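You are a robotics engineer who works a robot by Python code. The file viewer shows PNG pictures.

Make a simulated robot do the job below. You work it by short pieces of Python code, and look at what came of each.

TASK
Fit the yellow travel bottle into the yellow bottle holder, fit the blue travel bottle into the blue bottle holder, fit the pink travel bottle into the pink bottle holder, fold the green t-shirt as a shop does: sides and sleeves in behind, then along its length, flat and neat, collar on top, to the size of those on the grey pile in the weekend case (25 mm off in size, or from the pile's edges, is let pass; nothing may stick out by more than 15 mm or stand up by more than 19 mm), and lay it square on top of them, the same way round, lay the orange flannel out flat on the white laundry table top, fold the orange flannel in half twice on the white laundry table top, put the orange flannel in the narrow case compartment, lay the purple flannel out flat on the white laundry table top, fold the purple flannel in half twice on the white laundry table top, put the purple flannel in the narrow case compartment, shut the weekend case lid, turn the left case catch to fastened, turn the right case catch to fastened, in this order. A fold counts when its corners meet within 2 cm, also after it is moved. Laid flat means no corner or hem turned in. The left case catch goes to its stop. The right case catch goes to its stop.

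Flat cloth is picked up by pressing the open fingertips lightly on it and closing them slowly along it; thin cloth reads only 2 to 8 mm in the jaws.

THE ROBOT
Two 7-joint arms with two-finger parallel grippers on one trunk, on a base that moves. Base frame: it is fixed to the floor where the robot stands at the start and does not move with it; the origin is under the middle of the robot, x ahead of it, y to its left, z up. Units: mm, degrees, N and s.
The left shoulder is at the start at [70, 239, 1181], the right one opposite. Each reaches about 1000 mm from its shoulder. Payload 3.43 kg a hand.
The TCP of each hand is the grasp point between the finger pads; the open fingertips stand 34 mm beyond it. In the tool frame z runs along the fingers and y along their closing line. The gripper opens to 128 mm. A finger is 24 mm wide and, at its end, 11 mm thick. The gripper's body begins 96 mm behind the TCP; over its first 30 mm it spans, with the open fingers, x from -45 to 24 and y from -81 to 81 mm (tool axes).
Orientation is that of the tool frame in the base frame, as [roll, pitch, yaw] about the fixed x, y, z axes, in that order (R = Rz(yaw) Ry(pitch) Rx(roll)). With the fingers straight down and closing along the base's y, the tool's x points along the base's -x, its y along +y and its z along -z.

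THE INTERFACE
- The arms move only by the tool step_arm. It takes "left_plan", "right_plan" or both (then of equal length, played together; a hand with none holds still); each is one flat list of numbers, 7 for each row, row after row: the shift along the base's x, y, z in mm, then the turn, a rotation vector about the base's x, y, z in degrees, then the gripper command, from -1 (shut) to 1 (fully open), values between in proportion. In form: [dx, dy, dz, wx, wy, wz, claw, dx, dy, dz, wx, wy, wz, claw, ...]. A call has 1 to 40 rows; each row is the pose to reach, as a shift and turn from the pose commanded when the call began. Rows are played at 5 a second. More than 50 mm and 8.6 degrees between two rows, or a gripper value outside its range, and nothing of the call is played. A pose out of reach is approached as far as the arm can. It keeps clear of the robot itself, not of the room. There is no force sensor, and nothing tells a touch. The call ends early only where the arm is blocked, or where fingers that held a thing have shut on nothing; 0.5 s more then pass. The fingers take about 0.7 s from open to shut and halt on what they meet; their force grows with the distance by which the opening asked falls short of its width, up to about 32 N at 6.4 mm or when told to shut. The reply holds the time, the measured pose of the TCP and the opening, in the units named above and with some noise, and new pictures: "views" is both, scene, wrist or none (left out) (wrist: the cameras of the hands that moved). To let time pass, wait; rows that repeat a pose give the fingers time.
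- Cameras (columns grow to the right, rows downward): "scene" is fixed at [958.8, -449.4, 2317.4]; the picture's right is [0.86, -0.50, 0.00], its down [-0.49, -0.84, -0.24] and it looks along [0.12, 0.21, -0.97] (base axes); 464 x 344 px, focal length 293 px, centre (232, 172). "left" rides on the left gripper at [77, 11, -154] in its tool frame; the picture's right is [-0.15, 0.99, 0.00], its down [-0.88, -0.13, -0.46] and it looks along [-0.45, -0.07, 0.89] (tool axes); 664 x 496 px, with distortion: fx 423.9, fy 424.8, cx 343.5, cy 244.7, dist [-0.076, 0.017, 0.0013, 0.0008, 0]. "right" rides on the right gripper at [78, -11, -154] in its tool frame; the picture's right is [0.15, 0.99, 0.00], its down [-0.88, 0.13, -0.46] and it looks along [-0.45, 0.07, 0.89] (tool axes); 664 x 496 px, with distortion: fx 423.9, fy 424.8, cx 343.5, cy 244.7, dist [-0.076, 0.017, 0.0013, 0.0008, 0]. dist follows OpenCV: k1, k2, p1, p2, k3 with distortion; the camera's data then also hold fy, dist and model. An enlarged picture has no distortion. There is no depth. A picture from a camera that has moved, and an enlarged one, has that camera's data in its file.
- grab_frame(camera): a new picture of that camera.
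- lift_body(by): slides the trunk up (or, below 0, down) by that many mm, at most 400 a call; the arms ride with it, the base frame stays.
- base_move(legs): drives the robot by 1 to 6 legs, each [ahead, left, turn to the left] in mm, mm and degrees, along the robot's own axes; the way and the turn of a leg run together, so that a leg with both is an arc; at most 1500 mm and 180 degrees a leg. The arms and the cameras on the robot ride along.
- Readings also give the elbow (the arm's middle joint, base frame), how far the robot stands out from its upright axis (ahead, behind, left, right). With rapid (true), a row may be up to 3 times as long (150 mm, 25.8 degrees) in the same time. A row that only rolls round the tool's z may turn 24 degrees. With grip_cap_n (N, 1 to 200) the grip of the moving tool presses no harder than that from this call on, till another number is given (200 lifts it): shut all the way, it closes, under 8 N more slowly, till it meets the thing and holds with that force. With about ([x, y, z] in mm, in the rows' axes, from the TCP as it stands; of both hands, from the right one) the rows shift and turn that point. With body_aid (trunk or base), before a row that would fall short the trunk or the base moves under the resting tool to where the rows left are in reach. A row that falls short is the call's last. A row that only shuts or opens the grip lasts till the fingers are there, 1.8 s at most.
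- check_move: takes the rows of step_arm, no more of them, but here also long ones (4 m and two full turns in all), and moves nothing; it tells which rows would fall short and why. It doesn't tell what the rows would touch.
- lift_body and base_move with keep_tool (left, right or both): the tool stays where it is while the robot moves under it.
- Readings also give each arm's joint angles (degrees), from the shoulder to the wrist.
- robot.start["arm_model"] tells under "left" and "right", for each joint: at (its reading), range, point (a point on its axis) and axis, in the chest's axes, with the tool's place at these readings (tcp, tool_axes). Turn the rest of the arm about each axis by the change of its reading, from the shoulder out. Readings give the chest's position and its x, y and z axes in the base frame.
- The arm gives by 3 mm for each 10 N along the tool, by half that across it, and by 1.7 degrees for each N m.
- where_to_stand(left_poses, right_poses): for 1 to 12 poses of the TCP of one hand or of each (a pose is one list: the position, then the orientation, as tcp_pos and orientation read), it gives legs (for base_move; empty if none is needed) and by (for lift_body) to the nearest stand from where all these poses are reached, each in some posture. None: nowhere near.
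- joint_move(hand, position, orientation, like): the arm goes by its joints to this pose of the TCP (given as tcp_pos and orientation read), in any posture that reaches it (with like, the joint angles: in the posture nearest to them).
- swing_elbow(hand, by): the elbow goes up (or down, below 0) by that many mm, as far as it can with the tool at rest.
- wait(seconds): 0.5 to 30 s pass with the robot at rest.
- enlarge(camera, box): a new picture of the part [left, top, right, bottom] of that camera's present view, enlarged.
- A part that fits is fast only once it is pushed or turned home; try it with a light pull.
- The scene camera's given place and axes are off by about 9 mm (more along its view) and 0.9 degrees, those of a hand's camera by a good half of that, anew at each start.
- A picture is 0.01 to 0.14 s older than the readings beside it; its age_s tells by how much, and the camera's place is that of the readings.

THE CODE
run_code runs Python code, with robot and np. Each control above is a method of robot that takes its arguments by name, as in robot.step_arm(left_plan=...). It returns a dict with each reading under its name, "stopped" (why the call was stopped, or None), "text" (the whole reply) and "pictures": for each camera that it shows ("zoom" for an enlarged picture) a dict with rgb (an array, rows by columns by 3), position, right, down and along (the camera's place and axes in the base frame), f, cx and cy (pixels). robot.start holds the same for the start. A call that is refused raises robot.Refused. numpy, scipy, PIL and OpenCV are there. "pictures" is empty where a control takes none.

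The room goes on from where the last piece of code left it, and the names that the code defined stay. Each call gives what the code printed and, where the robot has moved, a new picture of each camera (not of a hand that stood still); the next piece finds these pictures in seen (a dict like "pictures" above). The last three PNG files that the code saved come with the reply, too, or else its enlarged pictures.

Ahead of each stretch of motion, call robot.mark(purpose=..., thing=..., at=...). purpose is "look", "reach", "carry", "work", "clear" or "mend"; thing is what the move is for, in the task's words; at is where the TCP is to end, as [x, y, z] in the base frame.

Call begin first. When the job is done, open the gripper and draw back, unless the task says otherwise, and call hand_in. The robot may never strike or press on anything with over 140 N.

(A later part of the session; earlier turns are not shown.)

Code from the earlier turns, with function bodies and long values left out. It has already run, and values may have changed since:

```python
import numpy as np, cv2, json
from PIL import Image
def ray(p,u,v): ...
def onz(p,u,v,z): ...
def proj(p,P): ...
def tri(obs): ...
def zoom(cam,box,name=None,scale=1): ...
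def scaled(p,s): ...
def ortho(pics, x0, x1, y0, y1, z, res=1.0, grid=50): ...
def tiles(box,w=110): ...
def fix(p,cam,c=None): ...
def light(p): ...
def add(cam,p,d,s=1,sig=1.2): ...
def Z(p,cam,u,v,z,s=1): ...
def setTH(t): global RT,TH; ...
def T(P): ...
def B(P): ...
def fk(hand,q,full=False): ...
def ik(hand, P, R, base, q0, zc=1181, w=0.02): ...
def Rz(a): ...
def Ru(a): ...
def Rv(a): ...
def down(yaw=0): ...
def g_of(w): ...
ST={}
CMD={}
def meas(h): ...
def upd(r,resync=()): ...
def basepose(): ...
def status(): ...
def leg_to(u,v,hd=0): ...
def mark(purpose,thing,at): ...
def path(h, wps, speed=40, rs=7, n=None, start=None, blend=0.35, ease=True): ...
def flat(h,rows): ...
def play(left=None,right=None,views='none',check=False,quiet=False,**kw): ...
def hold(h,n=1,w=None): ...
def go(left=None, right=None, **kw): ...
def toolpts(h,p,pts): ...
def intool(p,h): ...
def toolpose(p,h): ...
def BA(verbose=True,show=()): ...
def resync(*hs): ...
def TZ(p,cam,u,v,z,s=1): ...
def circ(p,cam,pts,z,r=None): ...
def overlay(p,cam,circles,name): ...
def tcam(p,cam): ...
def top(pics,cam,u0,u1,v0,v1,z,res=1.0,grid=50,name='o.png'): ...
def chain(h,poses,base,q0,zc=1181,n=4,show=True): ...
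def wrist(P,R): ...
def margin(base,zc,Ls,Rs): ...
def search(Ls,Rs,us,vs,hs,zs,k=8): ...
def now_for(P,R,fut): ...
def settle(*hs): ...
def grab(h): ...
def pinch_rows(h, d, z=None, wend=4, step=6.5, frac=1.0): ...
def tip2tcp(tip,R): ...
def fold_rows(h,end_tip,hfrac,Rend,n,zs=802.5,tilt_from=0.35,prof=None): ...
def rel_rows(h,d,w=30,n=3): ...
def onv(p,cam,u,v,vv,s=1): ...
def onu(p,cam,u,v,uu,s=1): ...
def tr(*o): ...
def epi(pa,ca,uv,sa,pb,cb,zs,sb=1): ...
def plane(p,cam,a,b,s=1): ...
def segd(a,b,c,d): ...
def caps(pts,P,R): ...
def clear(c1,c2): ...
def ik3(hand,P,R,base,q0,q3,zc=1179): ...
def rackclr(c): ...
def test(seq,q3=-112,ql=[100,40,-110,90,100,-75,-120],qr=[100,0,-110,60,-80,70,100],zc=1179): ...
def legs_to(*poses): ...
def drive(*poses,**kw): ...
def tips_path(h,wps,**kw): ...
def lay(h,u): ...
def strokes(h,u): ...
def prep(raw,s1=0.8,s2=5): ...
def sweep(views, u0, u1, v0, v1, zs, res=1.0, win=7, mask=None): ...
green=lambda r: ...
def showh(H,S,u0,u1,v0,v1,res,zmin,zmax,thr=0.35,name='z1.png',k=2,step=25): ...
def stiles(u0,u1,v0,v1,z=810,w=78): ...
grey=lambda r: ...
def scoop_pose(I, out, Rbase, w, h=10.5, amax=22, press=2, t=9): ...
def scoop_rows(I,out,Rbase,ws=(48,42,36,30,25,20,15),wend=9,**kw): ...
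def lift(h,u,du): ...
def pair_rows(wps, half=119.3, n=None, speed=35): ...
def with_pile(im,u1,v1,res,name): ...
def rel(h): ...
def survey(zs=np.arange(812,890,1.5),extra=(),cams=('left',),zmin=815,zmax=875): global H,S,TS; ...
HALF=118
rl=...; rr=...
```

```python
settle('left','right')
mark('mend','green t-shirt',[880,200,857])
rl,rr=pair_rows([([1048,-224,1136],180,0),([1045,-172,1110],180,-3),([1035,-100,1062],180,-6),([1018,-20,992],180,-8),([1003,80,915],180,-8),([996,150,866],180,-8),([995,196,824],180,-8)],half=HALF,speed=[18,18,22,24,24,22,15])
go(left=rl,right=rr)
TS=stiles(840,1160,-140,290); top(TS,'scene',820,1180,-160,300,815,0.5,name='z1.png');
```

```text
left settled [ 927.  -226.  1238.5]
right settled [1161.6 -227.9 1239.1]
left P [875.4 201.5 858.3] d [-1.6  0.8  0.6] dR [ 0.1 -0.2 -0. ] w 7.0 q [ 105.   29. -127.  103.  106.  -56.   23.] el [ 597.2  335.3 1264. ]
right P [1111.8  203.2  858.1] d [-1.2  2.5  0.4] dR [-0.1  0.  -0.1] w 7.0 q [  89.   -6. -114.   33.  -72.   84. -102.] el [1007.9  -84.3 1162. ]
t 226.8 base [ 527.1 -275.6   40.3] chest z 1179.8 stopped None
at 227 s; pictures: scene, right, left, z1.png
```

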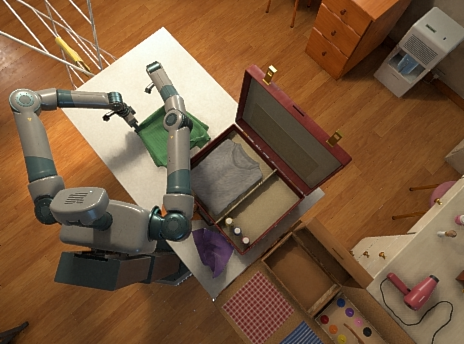

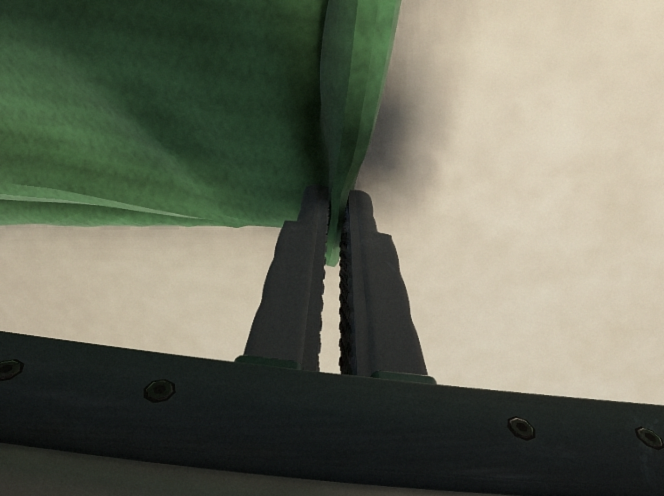

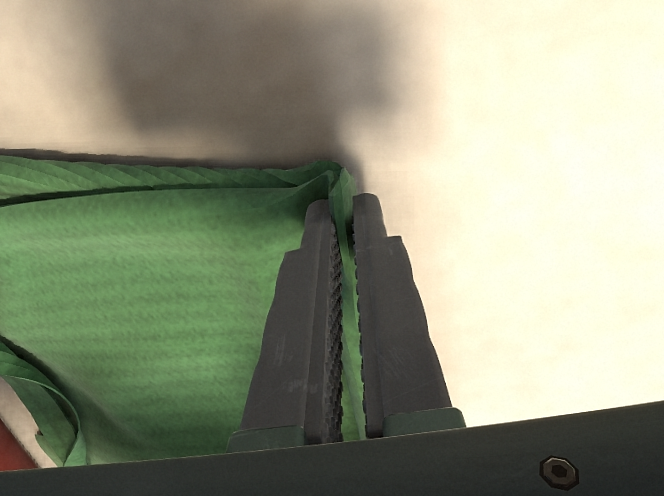

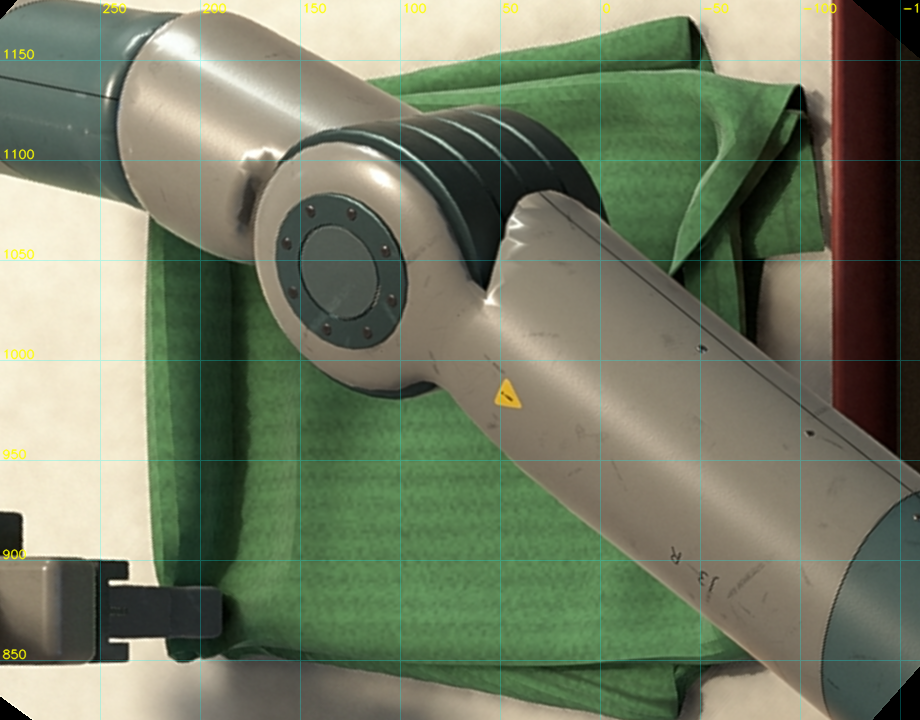

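```python
Y0=down(0)
def relmove(h,target,R1,w=44,wopen=24,n=None,up=48,via=None):
    P,R,_=CMD[h]; r0=[(P,R,float(wopen)),(P+[0,0,1],R,float(wopen))]
    wps=[(P+[0,0,1]-up*R[:,2],R,wopen)]+(via or [])+[(target,R1,w)]
    return r0+path(h,wps,speed=[16]+[34]*(len(wps)-1),n=n,start=r0[-1])
mark('mend','green t-shirt',[875,-70,900])
go(left=relmove('left',[880,-60,925],Y0,n=13),right=relmove('right',[1115,-60,925],Y0,n=13))
pl=grab('left'); pr=grab('right')
a,_=top([pl],'left',790,1200,-150,150,812,0.6,grid=25,name=None); b,_=top([pr],'right',790,1200,-150,150,812,0.6,grid=25,name=None)
Image.fromarray(np.hstack([a,b])).save('z1.png')
```

```text
left P [878.4 -60.2 925.2] d [-1.6 -0.2  0.2] dR [0.1 0.  0.2] w 44.3 q [ 117.    0. -119.  120.  102.  -53.   69.] el [ 743.2  180.3 1359. ]
right P [1114.2  -59.4  925. ] d [-0.8  0.6 -0. ] dR [-0.  -0.   0.1] w 44.1 q [ 108.   38. -118.  106.  -81.   70.  -76.] el [1153.5 -378.5 1274. ]
t 231.0 base [ 527.  -275.4   40.3] chest z 1180.0 stopped None
at 231 s; pictures: scene, right, left, z1.png
```

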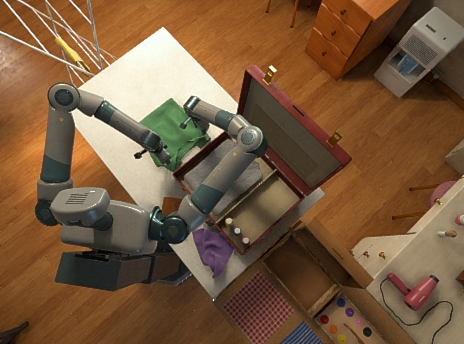

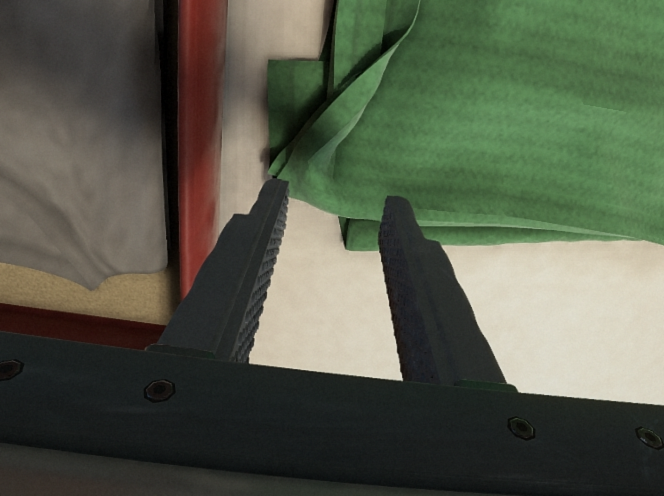

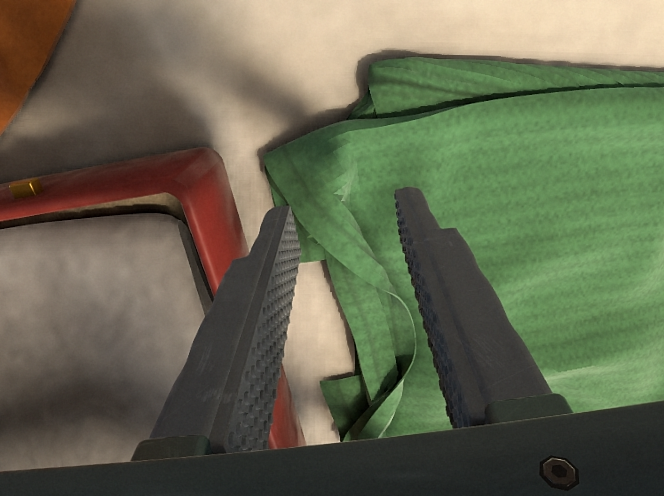

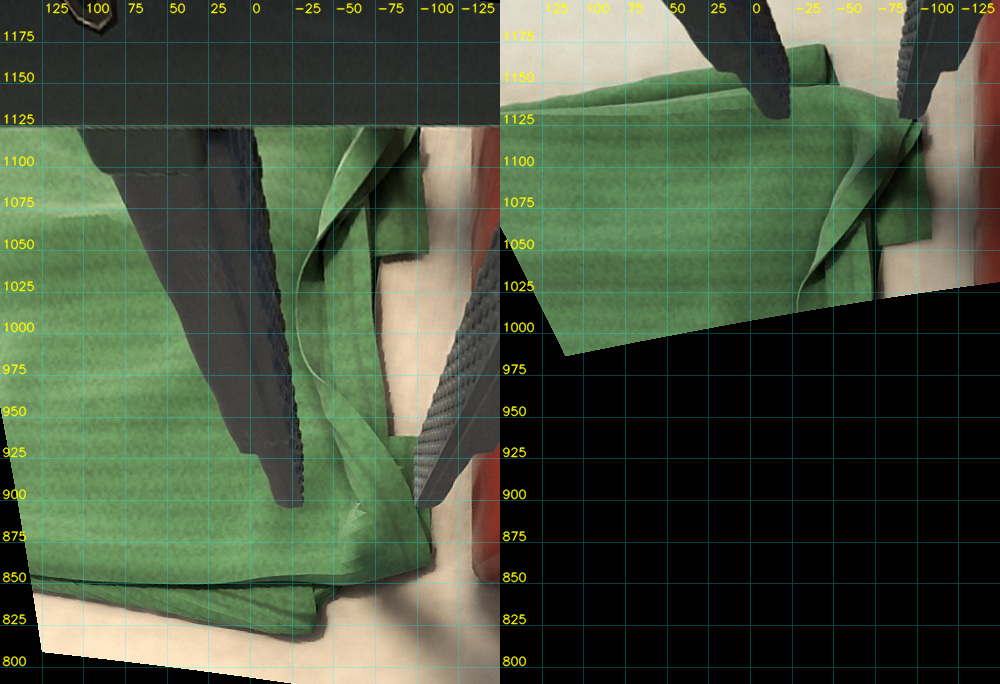

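```python
import inspect
status()
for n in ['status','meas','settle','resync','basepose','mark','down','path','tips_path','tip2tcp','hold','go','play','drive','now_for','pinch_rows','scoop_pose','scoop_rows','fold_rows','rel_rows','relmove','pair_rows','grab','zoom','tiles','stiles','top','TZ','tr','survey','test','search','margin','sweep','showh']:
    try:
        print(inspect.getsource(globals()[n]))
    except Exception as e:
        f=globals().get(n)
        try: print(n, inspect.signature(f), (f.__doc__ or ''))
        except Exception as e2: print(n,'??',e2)
```

```text
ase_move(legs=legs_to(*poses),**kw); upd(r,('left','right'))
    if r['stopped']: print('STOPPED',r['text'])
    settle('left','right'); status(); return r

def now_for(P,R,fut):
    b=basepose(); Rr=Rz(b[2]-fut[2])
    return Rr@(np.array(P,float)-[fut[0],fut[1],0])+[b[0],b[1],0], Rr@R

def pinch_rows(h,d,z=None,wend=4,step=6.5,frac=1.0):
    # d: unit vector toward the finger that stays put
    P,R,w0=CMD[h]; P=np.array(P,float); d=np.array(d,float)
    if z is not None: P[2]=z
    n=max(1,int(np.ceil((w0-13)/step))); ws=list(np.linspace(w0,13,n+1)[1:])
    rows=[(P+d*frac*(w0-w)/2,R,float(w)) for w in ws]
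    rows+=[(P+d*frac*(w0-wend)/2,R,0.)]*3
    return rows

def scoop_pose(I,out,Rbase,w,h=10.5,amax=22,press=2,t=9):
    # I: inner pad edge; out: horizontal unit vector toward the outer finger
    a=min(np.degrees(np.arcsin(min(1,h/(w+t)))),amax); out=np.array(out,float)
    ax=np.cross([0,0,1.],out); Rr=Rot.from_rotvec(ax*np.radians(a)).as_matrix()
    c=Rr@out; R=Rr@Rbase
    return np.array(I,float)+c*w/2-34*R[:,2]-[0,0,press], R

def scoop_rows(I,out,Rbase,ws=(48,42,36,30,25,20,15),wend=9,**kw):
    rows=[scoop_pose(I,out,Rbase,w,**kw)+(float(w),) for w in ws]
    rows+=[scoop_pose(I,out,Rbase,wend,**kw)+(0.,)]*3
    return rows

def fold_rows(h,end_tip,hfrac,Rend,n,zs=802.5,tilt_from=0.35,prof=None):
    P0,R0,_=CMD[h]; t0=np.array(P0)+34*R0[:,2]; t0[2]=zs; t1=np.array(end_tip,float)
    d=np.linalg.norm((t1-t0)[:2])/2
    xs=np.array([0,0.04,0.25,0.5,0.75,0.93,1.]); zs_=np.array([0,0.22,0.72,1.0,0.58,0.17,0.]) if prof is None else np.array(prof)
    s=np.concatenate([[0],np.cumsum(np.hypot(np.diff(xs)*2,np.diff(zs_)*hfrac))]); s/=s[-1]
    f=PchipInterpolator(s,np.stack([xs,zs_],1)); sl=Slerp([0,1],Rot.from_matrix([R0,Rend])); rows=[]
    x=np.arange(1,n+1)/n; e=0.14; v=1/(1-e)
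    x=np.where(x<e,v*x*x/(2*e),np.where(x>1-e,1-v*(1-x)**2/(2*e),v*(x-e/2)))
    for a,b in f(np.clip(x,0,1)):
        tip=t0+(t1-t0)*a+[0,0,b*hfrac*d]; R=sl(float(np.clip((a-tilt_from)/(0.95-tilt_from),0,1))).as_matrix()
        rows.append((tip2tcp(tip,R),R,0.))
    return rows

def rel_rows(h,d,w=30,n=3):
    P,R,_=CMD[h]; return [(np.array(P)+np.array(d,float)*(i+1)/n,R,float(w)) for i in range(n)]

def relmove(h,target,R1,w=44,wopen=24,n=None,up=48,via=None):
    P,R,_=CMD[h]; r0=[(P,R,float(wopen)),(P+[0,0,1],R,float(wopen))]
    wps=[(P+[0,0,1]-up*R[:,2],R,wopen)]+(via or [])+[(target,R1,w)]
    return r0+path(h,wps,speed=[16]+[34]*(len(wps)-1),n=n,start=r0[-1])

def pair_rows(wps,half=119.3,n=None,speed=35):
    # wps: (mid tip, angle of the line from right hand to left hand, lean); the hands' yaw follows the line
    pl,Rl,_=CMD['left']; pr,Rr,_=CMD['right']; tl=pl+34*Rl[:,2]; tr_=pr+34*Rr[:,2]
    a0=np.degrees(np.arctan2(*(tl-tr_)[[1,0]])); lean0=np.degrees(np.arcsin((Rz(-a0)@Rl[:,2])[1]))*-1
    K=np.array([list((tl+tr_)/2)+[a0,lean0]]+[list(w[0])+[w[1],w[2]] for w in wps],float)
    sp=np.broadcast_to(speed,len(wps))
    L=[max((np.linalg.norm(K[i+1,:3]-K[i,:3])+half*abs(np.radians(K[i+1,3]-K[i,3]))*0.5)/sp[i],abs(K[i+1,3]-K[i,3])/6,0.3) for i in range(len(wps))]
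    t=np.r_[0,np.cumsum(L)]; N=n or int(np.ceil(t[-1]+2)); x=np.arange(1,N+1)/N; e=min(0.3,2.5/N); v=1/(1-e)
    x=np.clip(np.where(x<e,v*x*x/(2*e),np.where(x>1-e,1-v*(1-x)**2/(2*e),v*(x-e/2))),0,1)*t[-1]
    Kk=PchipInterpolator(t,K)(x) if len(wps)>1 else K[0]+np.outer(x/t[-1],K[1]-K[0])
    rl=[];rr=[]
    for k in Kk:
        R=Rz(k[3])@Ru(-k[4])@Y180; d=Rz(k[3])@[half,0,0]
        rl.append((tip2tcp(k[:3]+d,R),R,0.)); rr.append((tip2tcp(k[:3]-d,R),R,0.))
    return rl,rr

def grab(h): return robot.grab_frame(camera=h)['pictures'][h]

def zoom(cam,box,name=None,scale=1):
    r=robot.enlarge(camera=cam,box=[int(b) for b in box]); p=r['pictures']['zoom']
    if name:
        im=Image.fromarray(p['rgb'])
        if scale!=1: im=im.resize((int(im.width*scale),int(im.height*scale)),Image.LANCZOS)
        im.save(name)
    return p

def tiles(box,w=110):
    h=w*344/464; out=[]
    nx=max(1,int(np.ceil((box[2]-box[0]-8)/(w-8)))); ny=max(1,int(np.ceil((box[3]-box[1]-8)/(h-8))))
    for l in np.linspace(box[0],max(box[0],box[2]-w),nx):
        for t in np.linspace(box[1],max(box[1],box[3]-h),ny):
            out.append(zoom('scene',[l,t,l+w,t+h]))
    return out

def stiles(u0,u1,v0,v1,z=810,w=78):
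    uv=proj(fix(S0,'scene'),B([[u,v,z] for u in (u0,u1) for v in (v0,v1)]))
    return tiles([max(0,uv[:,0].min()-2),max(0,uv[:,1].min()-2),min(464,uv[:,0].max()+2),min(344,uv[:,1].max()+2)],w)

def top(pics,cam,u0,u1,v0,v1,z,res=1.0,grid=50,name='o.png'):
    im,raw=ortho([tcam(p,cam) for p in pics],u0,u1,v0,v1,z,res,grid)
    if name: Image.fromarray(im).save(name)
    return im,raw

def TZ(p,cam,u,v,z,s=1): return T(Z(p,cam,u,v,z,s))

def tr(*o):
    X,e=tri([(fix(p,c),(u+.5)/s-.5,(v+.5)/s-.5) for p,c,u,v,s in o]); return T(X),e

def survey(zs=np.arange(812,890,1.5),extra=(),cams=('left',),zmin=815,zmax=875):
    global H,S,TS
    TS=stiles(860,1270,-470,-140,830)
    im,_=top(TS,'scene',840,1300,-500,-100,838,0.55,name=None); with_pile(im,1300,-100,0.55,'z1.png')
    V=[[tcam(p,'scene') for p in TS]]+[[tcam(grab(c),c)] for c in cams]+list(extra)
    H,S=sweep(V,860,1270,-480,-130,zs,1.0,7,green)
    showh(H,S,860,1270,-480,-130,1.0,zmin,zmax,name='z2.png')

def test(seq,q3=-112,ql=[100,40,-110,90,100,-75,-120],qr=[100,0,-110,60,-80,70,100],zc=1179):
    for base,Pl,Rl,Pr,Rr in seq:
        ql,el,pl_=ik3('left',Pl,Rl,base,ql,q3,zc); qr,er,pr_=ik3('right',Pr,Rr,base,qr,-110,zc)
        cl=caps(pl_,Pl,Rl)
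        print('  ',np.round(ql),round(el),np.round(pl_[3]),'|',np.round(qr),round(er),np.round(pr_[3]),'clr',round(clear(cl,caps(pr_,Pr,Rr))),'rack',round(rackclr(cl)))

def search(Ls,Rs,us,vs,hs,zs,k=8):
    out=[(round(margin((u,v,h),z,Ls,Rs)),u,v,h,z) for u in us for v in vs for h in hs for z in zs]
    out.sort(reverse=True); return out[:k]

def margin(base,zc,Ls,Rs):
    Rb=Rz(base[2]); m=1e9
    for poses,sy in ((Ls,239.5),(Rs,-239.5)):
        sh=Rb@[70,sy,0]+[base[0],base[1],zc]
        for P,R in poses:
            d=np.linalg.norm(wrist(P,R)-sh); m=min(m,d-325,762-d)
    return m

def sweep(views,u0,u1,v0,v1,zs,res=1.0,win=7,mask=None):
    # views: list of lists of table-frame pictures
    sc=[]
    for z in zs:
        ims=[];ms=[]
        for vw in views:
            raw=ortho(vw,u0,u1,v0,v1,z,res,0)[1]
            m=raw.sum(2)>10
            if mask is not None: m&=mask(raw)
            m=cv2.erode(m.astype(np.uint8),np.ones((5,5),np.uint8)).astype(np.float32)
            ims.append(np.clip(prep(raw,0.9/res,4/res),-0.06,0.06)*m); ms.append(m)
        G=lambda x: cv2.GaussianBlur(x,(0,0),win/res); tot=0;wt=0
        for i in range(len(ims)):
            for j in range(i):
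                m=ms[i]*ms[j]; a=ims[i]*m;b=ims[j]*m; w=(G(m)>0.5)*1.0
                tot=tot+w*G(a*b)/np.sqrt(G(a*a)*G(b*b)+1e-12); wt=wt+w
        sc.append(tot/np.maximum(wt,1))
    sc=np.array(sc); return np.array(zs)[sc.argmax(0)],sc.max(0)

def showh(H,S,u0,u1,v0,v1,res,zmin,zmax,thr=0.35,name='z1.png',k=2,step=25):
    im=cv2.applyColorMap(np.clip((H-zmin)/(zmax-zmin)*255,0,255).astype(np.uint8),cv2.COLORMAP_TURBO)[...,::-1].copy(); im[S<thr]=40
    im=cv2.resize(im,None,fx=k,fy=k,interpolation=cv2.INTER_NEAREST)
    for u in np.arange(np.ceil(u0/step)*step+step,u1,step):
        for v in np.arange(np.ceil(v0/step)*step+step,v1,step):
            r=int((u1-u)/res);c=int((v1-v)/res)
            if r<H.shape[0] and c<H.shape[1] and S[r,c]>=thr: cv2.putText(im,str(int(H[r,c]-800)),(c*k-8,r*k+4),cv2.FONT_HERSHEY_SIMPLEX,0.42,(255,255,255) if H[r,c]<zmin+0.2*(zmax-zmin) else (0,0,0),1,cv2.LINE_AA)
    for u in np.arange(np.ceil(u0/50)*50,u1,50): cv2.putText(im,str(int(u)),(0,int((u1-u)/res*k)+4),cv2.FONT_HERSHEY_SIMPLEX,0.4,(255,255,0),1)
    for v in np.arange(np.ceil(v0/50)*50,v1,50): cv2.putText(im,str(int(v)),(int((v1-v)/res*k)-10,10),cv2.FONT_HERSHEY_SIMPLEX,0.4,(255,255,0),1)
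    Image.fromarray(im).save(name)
at 231 s; pictures: none, as the robot has not moved
```

```python
status()
```

```text
left P [878.4 -60.2 925.2] d [-1.6 -0.2  0.2] dR [0.1 0.  0.2] w 44.3 q [ 117.    0. -119.  120.  102.  -53.   69.] el [ 743.2  180.3 1359. ]
right P [1114.2  -59.4  925. ] d [-0.8  0.6 -0. ] dR [-0.  -0.   0.1] w 44.1 q [ 108.   38. -118.  106.  -81.   70.  -76.] el [1153.5 -378.5 1274. ]
t 231.0 base [ 527.  -275.4   40.3] chest z 1180.0 stopped None
at 231 s; pictures: none, as the robot has not moved
```

```python
TS=stiles(640,1380,-700,640,810,110)
im,_=top(TS,'scene',620,1390,-720,650,805,1.0,name='z1.png')
pl=grab('left'); pr=grab('right')
Image.fromarray(np.hstack([pl['rgb'],pr['rgb']])).save('z2.png')
TS2=stiles(780,1220,-140,280,810,78)
im,_=top(TS2,'scene',780,1220,-150,290,812,0.5,name='z3.png')
```

```text
at 231 s; pictures: z1.png, z2.png, z3.png
```

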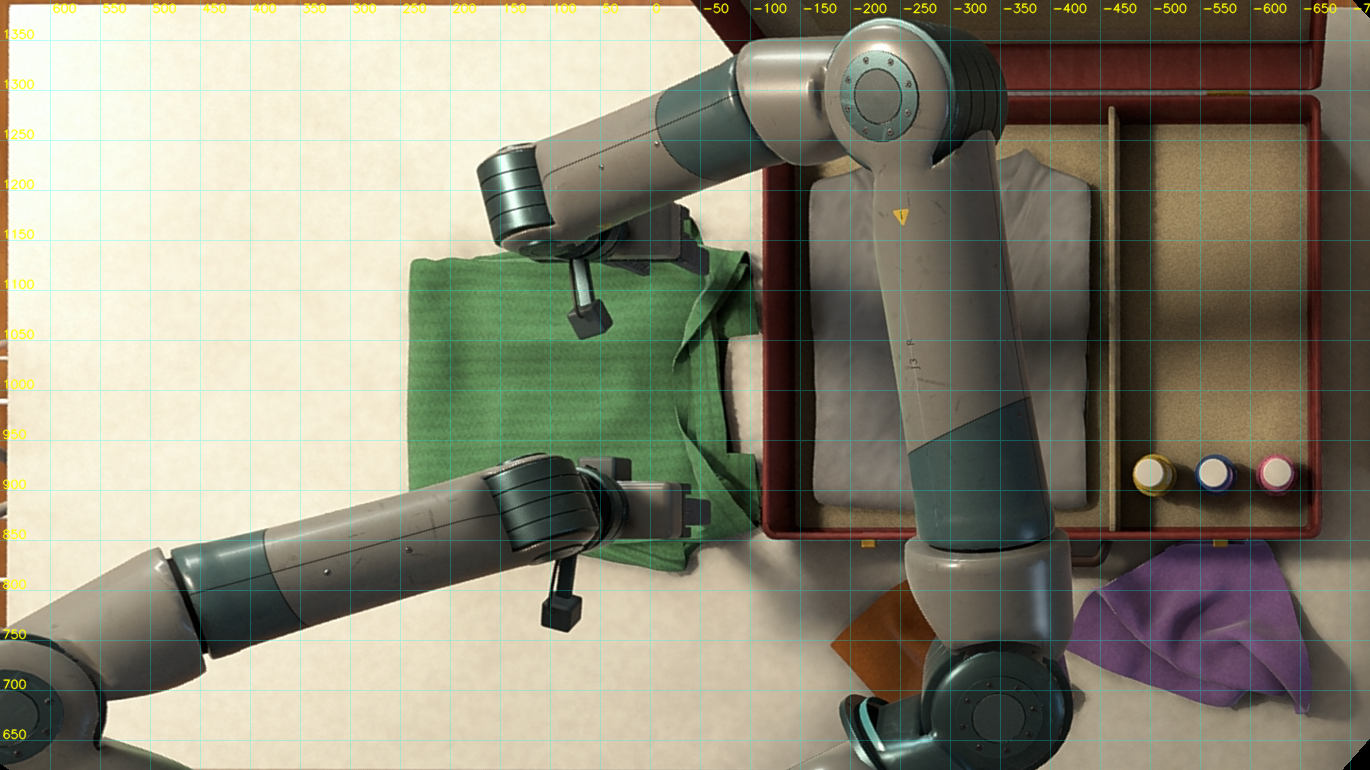

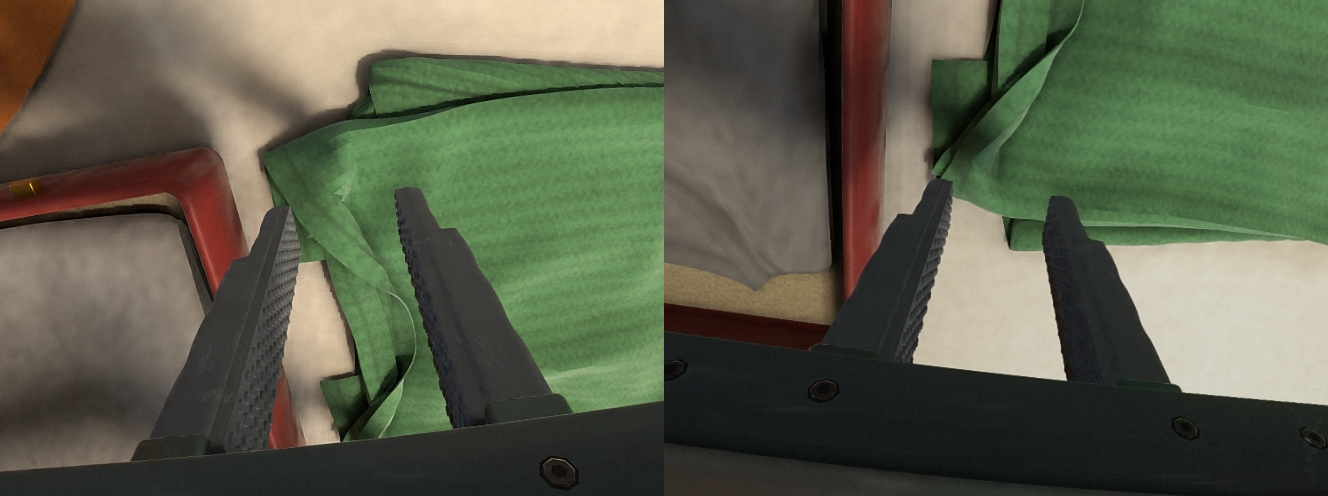

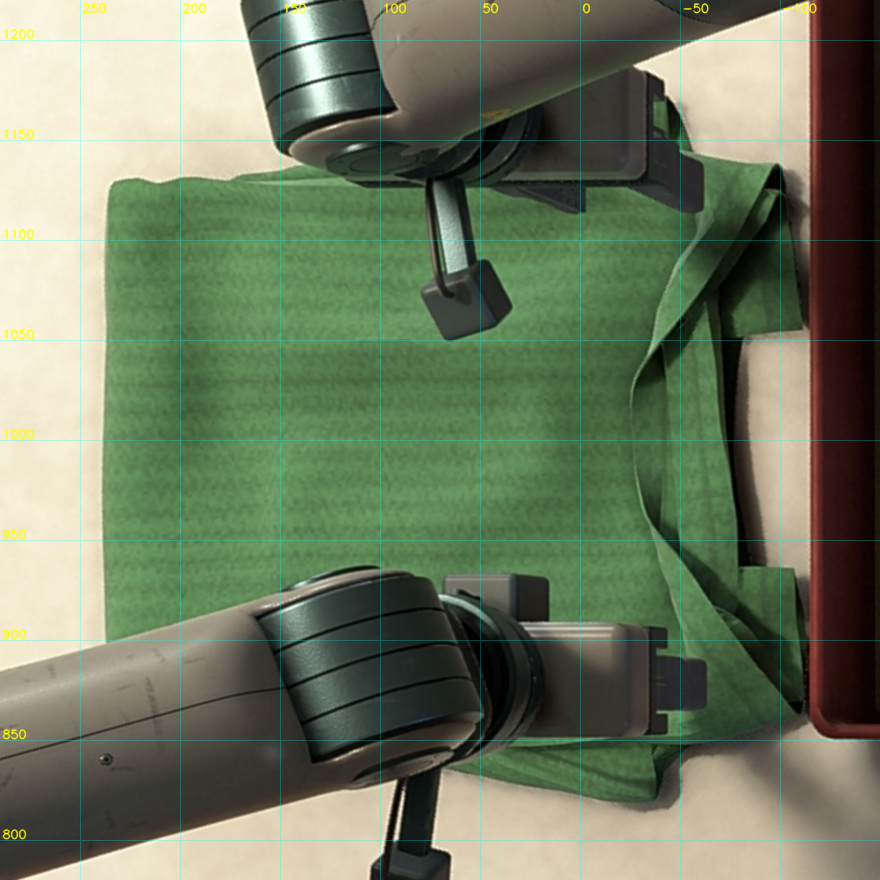

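```python
zl=zoom('left',[220,30,520,255],'z1.png',1.5)
zl2=zoom('left',[240,230,520,440],'z2.png',1.5)
zr=zoom('right',[230,0,570,255],'z3.png',1.5)
print(zl['rgb'].shape)
```

```text
(498, 664, 3)
at 231 s; pictures: z1.png, z2.png, z3.png
```

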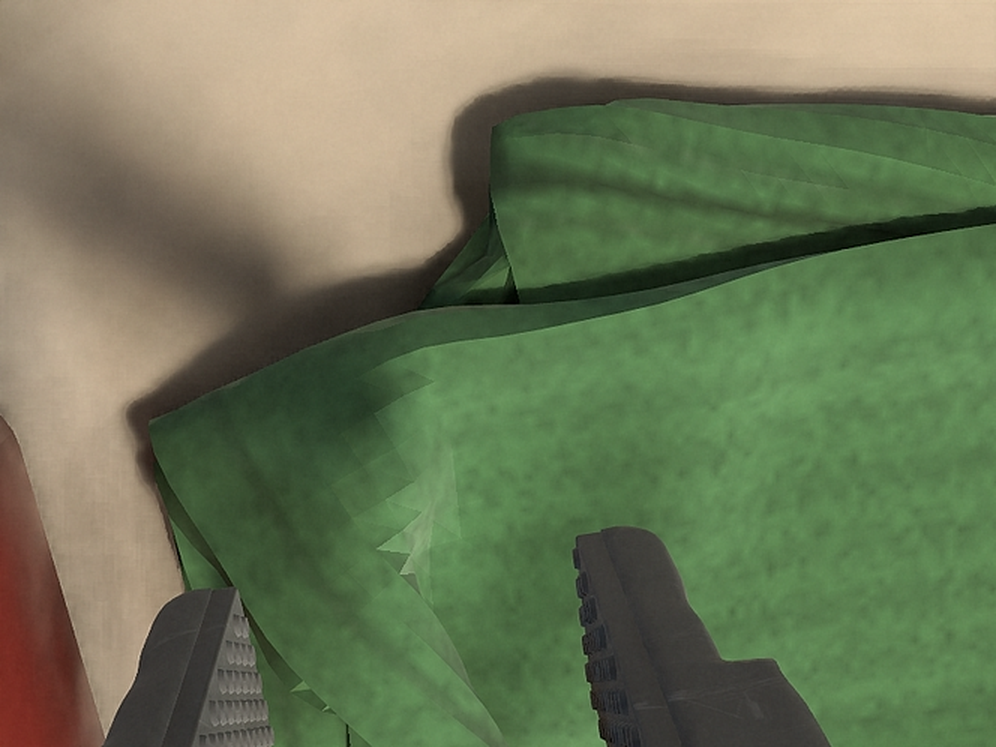

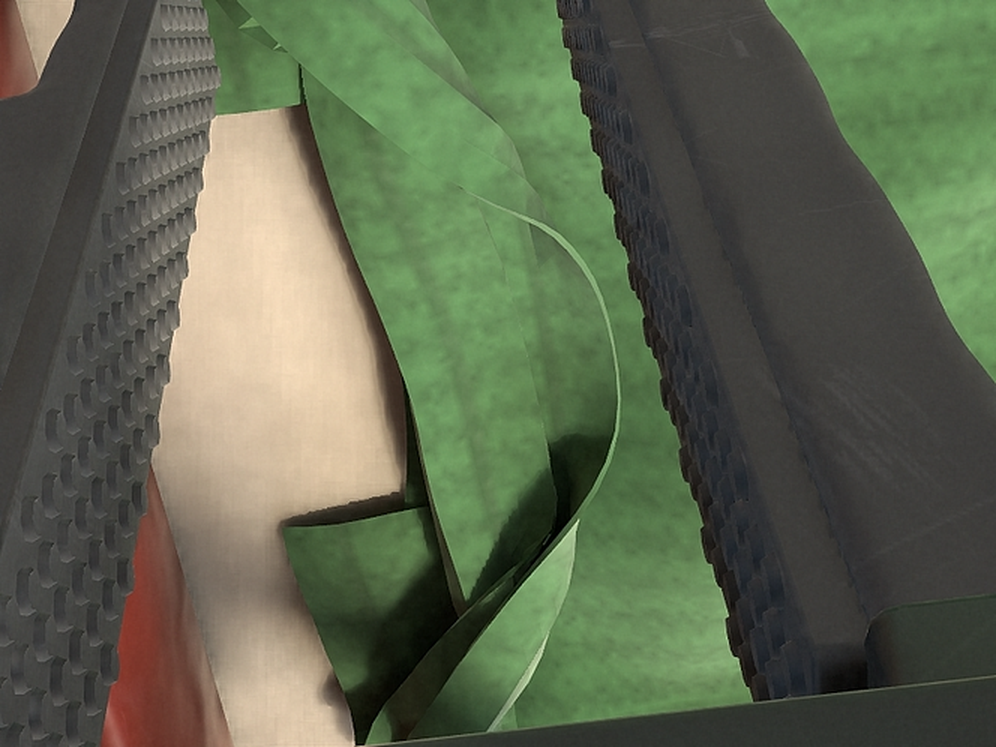

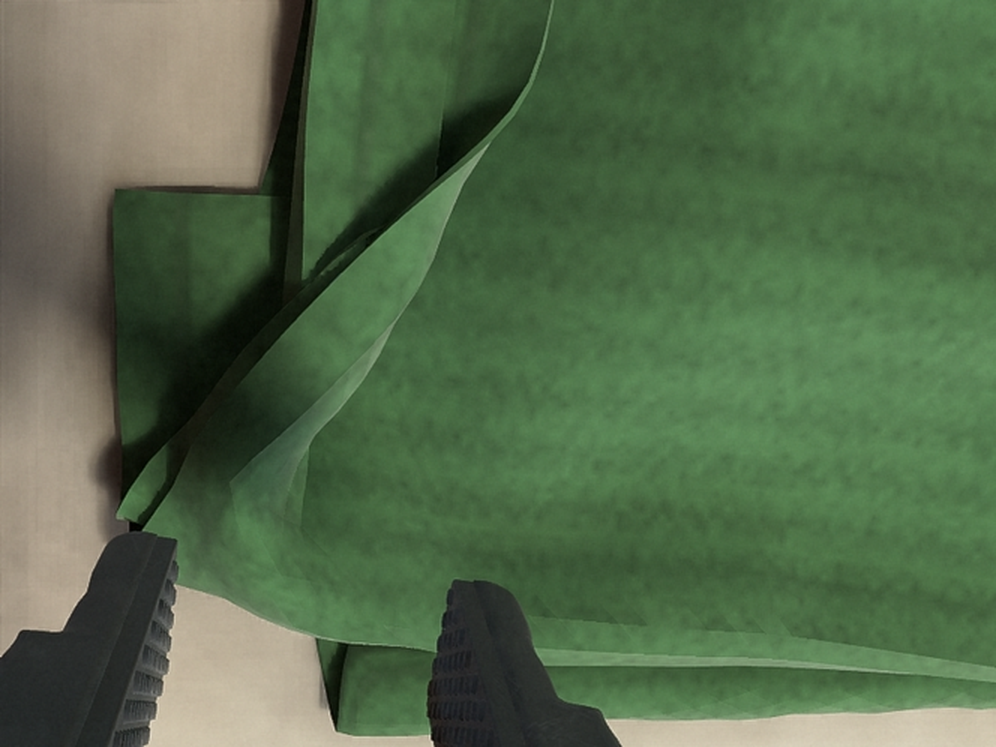

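```python
a,_=top([zl,zl2,pl],'left',800,960,-140,20,803,0.25,grid=10,name='z1.png')
b,_=top([zr,pr],'right',1030,1190,-140,20,803,0.25,grid=10,name='z2.png')
print('near corner',TZ(zl,'left',150,424,803,1.5),TZ(zl,'left',150,424,808,1.5))
print('far corner',TZ(zr,'right',120,515,803,1.5),TZ(zr,'right',120,515,808,1.5))
print('flap near',TZ(zl2,'left',215,117,801,1.5),'flap far',TZ(zr,'right',116,190,801,1.5))
```

```text
near corner [ 864.2 -109.5  803. ] [ 863.  -108.3  808. ]
far corner [1128.7 -103.5  803. ] [1127.  -102.9  808. ]
flap near [ 945.1 -102.7  801. ] flap far [1057.9 -110.1  801. ]
at 231 s; pictures: z1.png, z2.png
```

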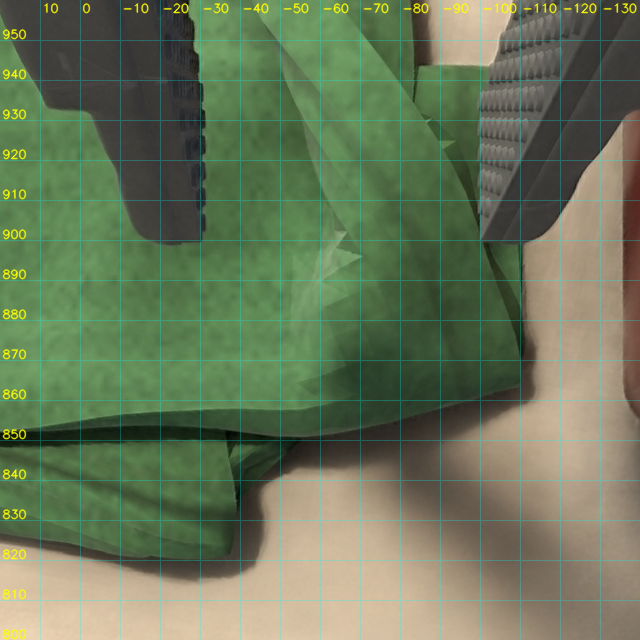

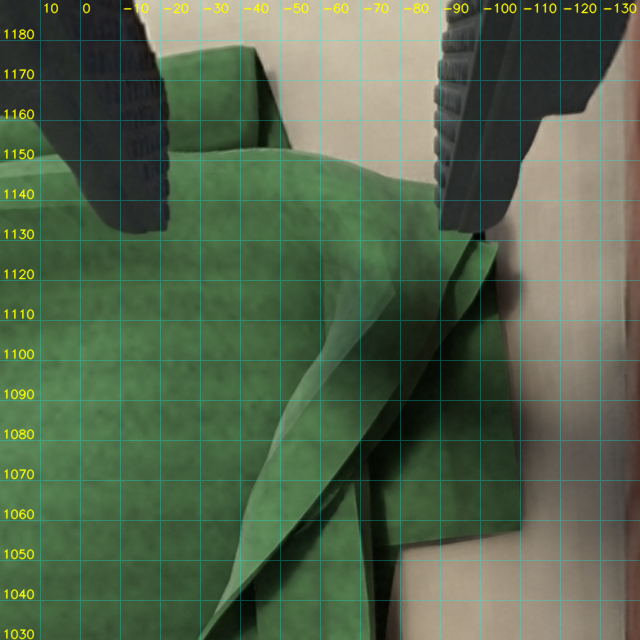

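```python
b0=basepose()
for b1 in [(527,70,40.3),(540,90,40.3),(500,70,50)]:
    print(b1)
    seq=[(b0,np.array([876,-80,839.]),Y0,np.array([1120,-80,839.]),Y0),
         (b0,np.array([876,50,1045.]),Y0,np.array([1120,50,1045.]),Y0),
         (b1,np.array([876,400,1045.]),Y0,np.array([1120,400,1045.]),Y0),
         (b1,np.array([876,555,848.]),Y0,np.array([1120,555,848.]),Y0),
         (b1,np.array([876,590,848.]),Y0,np.array([1120,590,848.]),Y0)]
    test(seq,q3=-119,ql=list(ST['left_joint angles']),qr=list(ST['right_joint angles']))
```

```text
(527, 70, 40.3)
   [ 102.   -2. -119.  117.   88.  -59.   76.] 0 [ 777.  191. 1252.] | [  92.   42. -110.  106.  -93.   72.  -76.] 0 [1165. -398. 1182.] clr 89 rack 439
   [ 128.   15. -119.  115.  120.  -62.   43.] 0 [ 634.  236. 1427.] | [ 112.   25. -110.   85.  -69.   82.  -84.] 0 [1122. -286. 1318.] clr 89 rack 394
   [ 128.   15. -119.  115.  119.  -62.   42.] 0 [ 632.  585. 1425.] | [ 111.   25. -110.   85.  -69.   82.  -85.] 0 [1121.   64. 1318.] clr 89 rack 45
   [  99.   29. -119.  104.   92.  -65.   32.] 0 [ 600.  689. 1227.] | [  89.   -0. -110.   43.  -76.   76.  -98.] 0 [1041.  235. 1160.] clr 89 rack 5
   [  99.   31. -119.  100.   94.  -65.   26.] 0 [ 587.  695. 1225.] | [  85.  -13. -110.   16.  -73.   80. -112.] 0 [ 967.  292. 1132.] clr 89 rack -6
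(540, 90, 40.3)
   [ 102.   -2. -119.  117.   88.  -59.   76.] 0 [ 777.  191. 1252.] | [  92.   42. -110.  106.  -93.   72.  -76.] 0 [1165. -398. 1182.] clr 89 rack 439
   [ 128.   15. -119.  115.  120.  -62.   43.] 0 [ 634.  236. 1427.] | [ 112.   25. -110.   85.  -69.   82.  -84.] 0 [1122. -286. 1318.] clr 89 rack 394
   [ 129.   14. -119.  118.  120.  -60.   46.] 0 [ 646.  594. 1436.] | [ 112.   27. -110.   90.  -70.   81.  -82.] 0 [1138.   65. 1322.] clr 89 rack 36
   [  99.   29. -119.  108.   91.  -64.   36.] 0 [ 612.  709. 1229.] | [  90.    4. -110.   54.  -78.   74.  -92.] 0 [1077.  231. 1170.] clr 89 rack -11
   [  99.   32. -119.  105.   92.  -65.   30.] 0 [ 596.  716. 1226.] | [  88.   -3. -110.   39.  -75.   76.  -99.] 0 [1038.  270. 1156.] clr 89 rack -20
(500, 70, 50)
   [ 102.   -2. -119.  117.   88.  -59.   76.] 0 [ 777.  191. 1252.] | [  92.   42. -110.  106.  -93.   72.  -76.] 0 [1165. -398. 1182.] clr 89 rack 439
   [ 128.   15. -119.  115.  120.  -62.   43.] 0 [ 634.  236. 1427.] | [ 112.   25. -110.   85.  -69.   82.  -84.] 0 [1122. -286. 1318.] clr 89 rack 394
   [ 127.    1. -119.  102.  127.  -61.   31.] 0 [ 602.  532. 1429.] | [ 112.   39. -110.   90.  -73.   85.  -83.] 0 [1130.   63. 1302.] clr 89 rack 102
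   [  99.   12. -119.   90.  100.  -63.   23.] 0 [ 584.  643. 1230.] | [  90.   17. -110.   55.  -78.   74.  -93.] 0 [1069.  232. 1171.] clr 89 rack 36
   [  98.   14. -119.   86.  101.  -64.   17.] 0 [ 574.  649. 1225.] | [  89.   10. -110.   42.  -75.   76. -100.] 0 [1034.  272. 1159.] clr 89 rack 10
at 231 s; pictures: none, as the robot has not moved
```

```python
out=np.array([0,-1.,0])
IL=np.array([877,-68,805.]); IR=np.array([1119,-67,805.])
def scoop2(I,out,Rb,seq,wend,hend,press=2.2,amax=15):
    rows=[scoop_pose(I,out,Rb,w,h=h,amax=amax,press=press)+(float(w),) for w,h in seq]
    return rows+[scoop_pose(I,out,Rb,wend,h=hend,amax=amax,press=press)+(0.,)]*3
PL,RL=scoop_pose(IL,out,Y0,40,h=2.6,press=2.2); PR,RR=scoop_pose(IR,out,Y0,40,h=3.2,press=2.2)
print(PL,PR)
mark('mend','green t-shirt',PL)
rl=path('left',[(PL+[0,0,45],RL,40),(PL,RL,40)],speed=[26,14],n=8)
rr=path('right',[(PR+[0,0,45],RR,40),(PR,RR,40)],speed=[26,14],n=8)
go(left=rl,right=rr)
pl=grab('left'); pr=grab('right')
Image.fromarray(np.hstack([pl['rgb'],pr['rgb']])).save('z2.png')
```

```text
[877.  -89.8 835.7] [1119.   -89.2  835.4]
left P [875.7 -90.1 838. ] d [-1.3 -0.3  2.3] dR [ 0.4 -0.4  0.2] w 38.6 q [ 108.   -8. -124.  118.   89.  -54.   81.] el [ 793.8  144.8 1289. ]
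right P [1118.1  -88.1  838. ] d [-0.9  1.   2.6] dR [ 0.3 -0.1 -0. ] w 41.0 q [ 101.   42. -122.  110.  -92.   60.  -74.] el [1163.8 -405.7 1225. ]
t 233.8 base [ 527.1 -275.6   40.3] chest z 1179.7 stopped None
at 234 s; pictures: scene, right, left, z2.png
```

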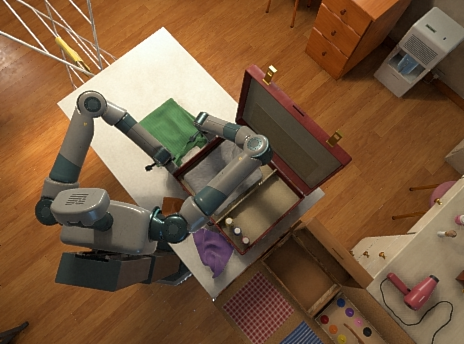

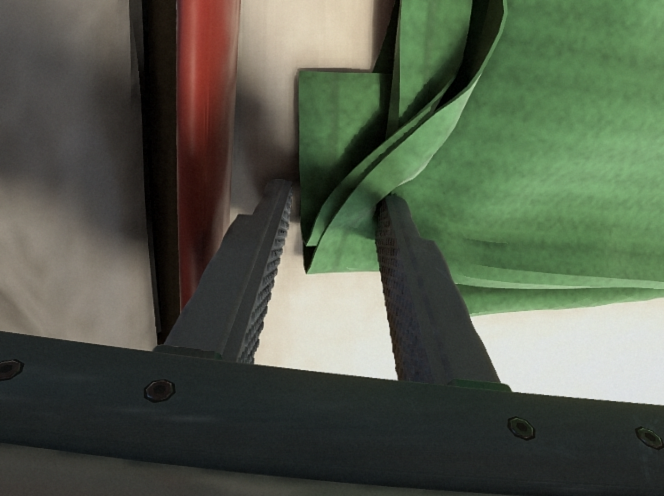

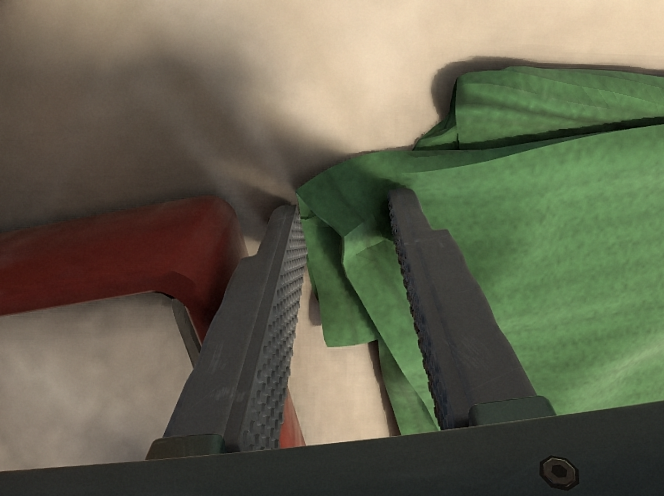

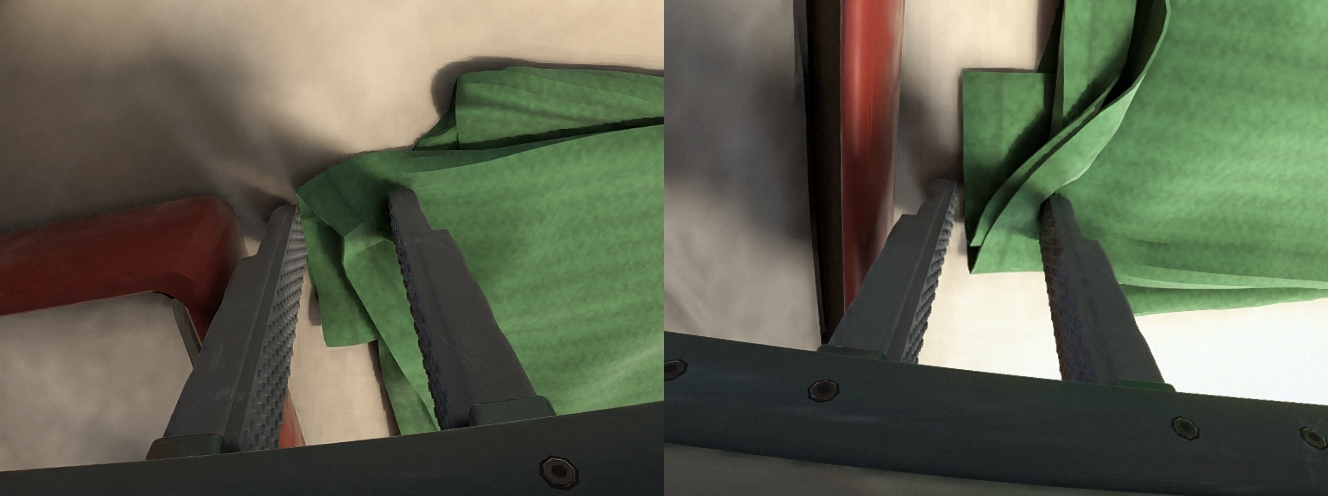

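```python
seq=[(36,5),(31,6),(26,6),(20,6),(14,5.5)]
go(left=scoop2(IL,out,Y0,seq,7,4.2),right=scoop2(IR,out,Y0,seq,7,4.2))
pl=grab('left'); pr=grab('right')
```

```text
left P [876.1 -81.1 836.8] d [-0.9 -0.9  2.1] dR [-0.1 -0.2  0.2] w 4.9 q [ 103.  -11. -120.  116.   86.  -70.   85.] el [ 810.2  128.7 1259. ]
right P [1118.3  -79.2  836.4] d [-0.7 -0.1  1.7] dR [-0.1  0.1 -0. ] w 5.1 q [  99.   47. -121.  113. -100.   51.  -72.] el [1164.2 -443.4 1210. ]
t 238.7 base [ 527.1 -275.6   40.3] chest z 1180.1 stopped None
at 239 s; pictures: scene, right, left
```

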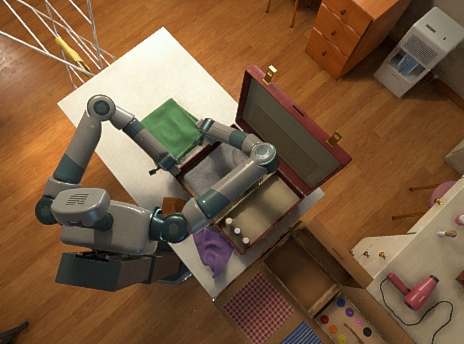

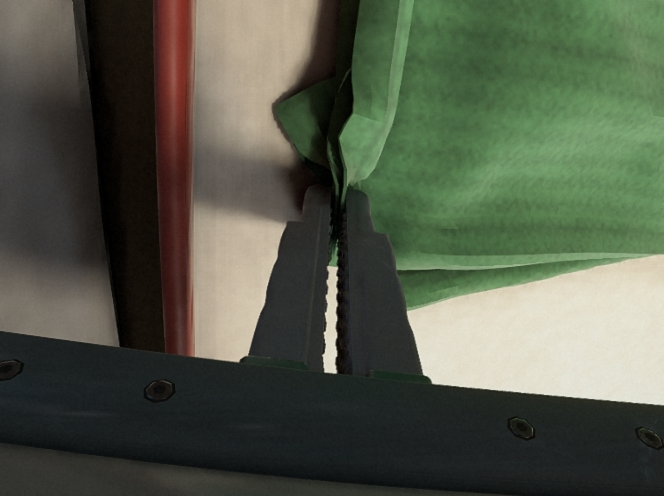

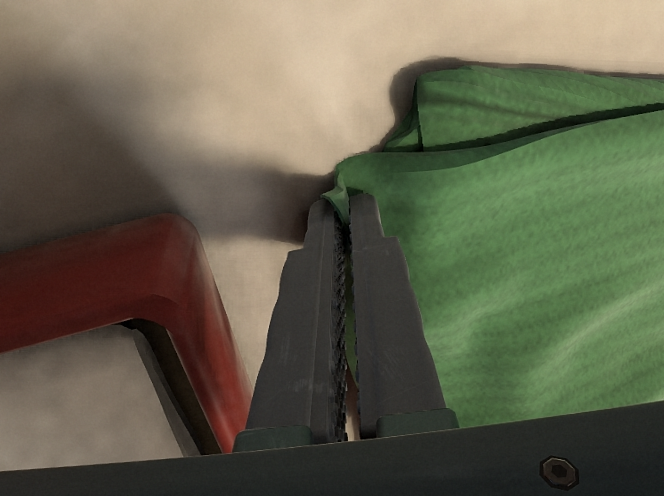

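```python
b1=(515,50,45)
def pre(P,b1,mid=(998,395)):
    # half of the turn before, half after
    Rh=Rz(2.35); Pa=Rh@(np.array(P,float)-[mid[0],mid[1],0])+[mid[0]-18,mid[1],0]
    return now_for(Pa,Rh@Y0,b1)
PL1,RL1=pre([873,395,1045],b1); PR1,RR1=pre([1123,395,1045],b1)
print(PL1,PR1)
mark('mend','green t-shirt',PL1)
pl0=CMD['left'][0]; pr0=CMD['right'][0]
rl=path('left',[(pl0+[0,8,32],CMD['left'][1],0),(pl0+[4,45,125],Y0,0),(PL1,RL1,0)],speed=[16,26,28],n=13)
rr=path('right',[(pr0+[0,8,32],CMD['right'][1],0),(pr0+[9,42,125],Y0,0),(PR1,RR1,0)],speed=[16,26,28],n=13)
go(left=rl,right=rr)
```

```text
[ 894.    35.2 1045. ] [1143.8   24.9 1045. ]
left P [ 893.4   35.5 1044.9] d [-0.6  0.3 -0.1] dR [0.  0.1 0.1] w 4.6 q [ 115.   17. -103.  114.  110.  -76.   49.] el [ 657.4  268.7 1353. ]
right P [1143.2   26.1 1045.3] d [-0.6  1.2  0.3] dR [-0.1  0.2  0.2] w 4.8 q [ 114.   28. -113.   86.  -68.   81.  -85.] el [1126.8 -311.7 1327. ]
t 242.1 base [ 527.1 -275.6   40.3] chest z 1180.2 stopped None
at 242 s; pictures: scene, right, left
```

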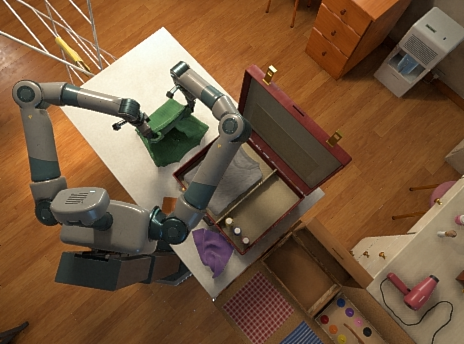

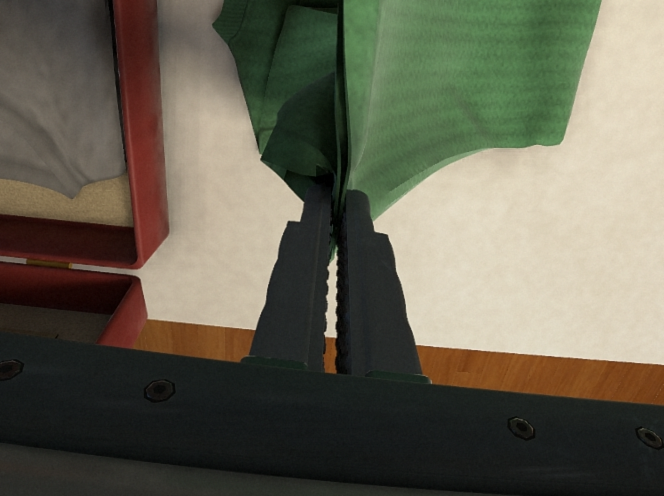

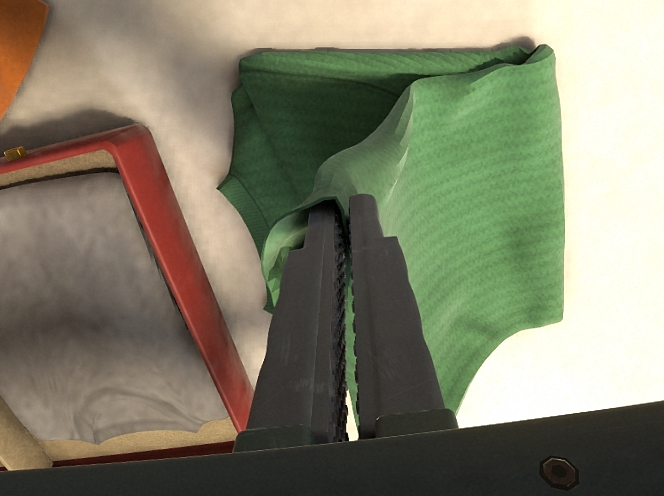

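```python
zoom('scene',[120,70,230,175],'z1.png',1.3)
mark('mend','green t-shirt',[855,390,1045])
drive(b1)
```

```text
left settled [ 851.3  391.4 1045.3]
right settled [1101.2  403.3 1044.9]
left P [ 851.   390.9 1045.3] d [-0.3 -0.5  0. ] dR [ 0.1  0.  -0. ] w 4.6 q [ 115.   17. -103.  114.  110.  -76.   49.] el [ 596.5  604.6 1353. ]
right P [1101.1  402.8 1045.4] d [-0.1 -0.5  0.5] dR [-0.  -0.   0.1] w 4.8 q [ 114.   28. -113.   87.  -68.   81.  -85.] el [1113.6   64.4 1327. ]
t 246.4 base [514.5  45.4  44.8] chest z 1180.3 stopped None
at 247 s; pictures: scene, right, left, z1.png
```

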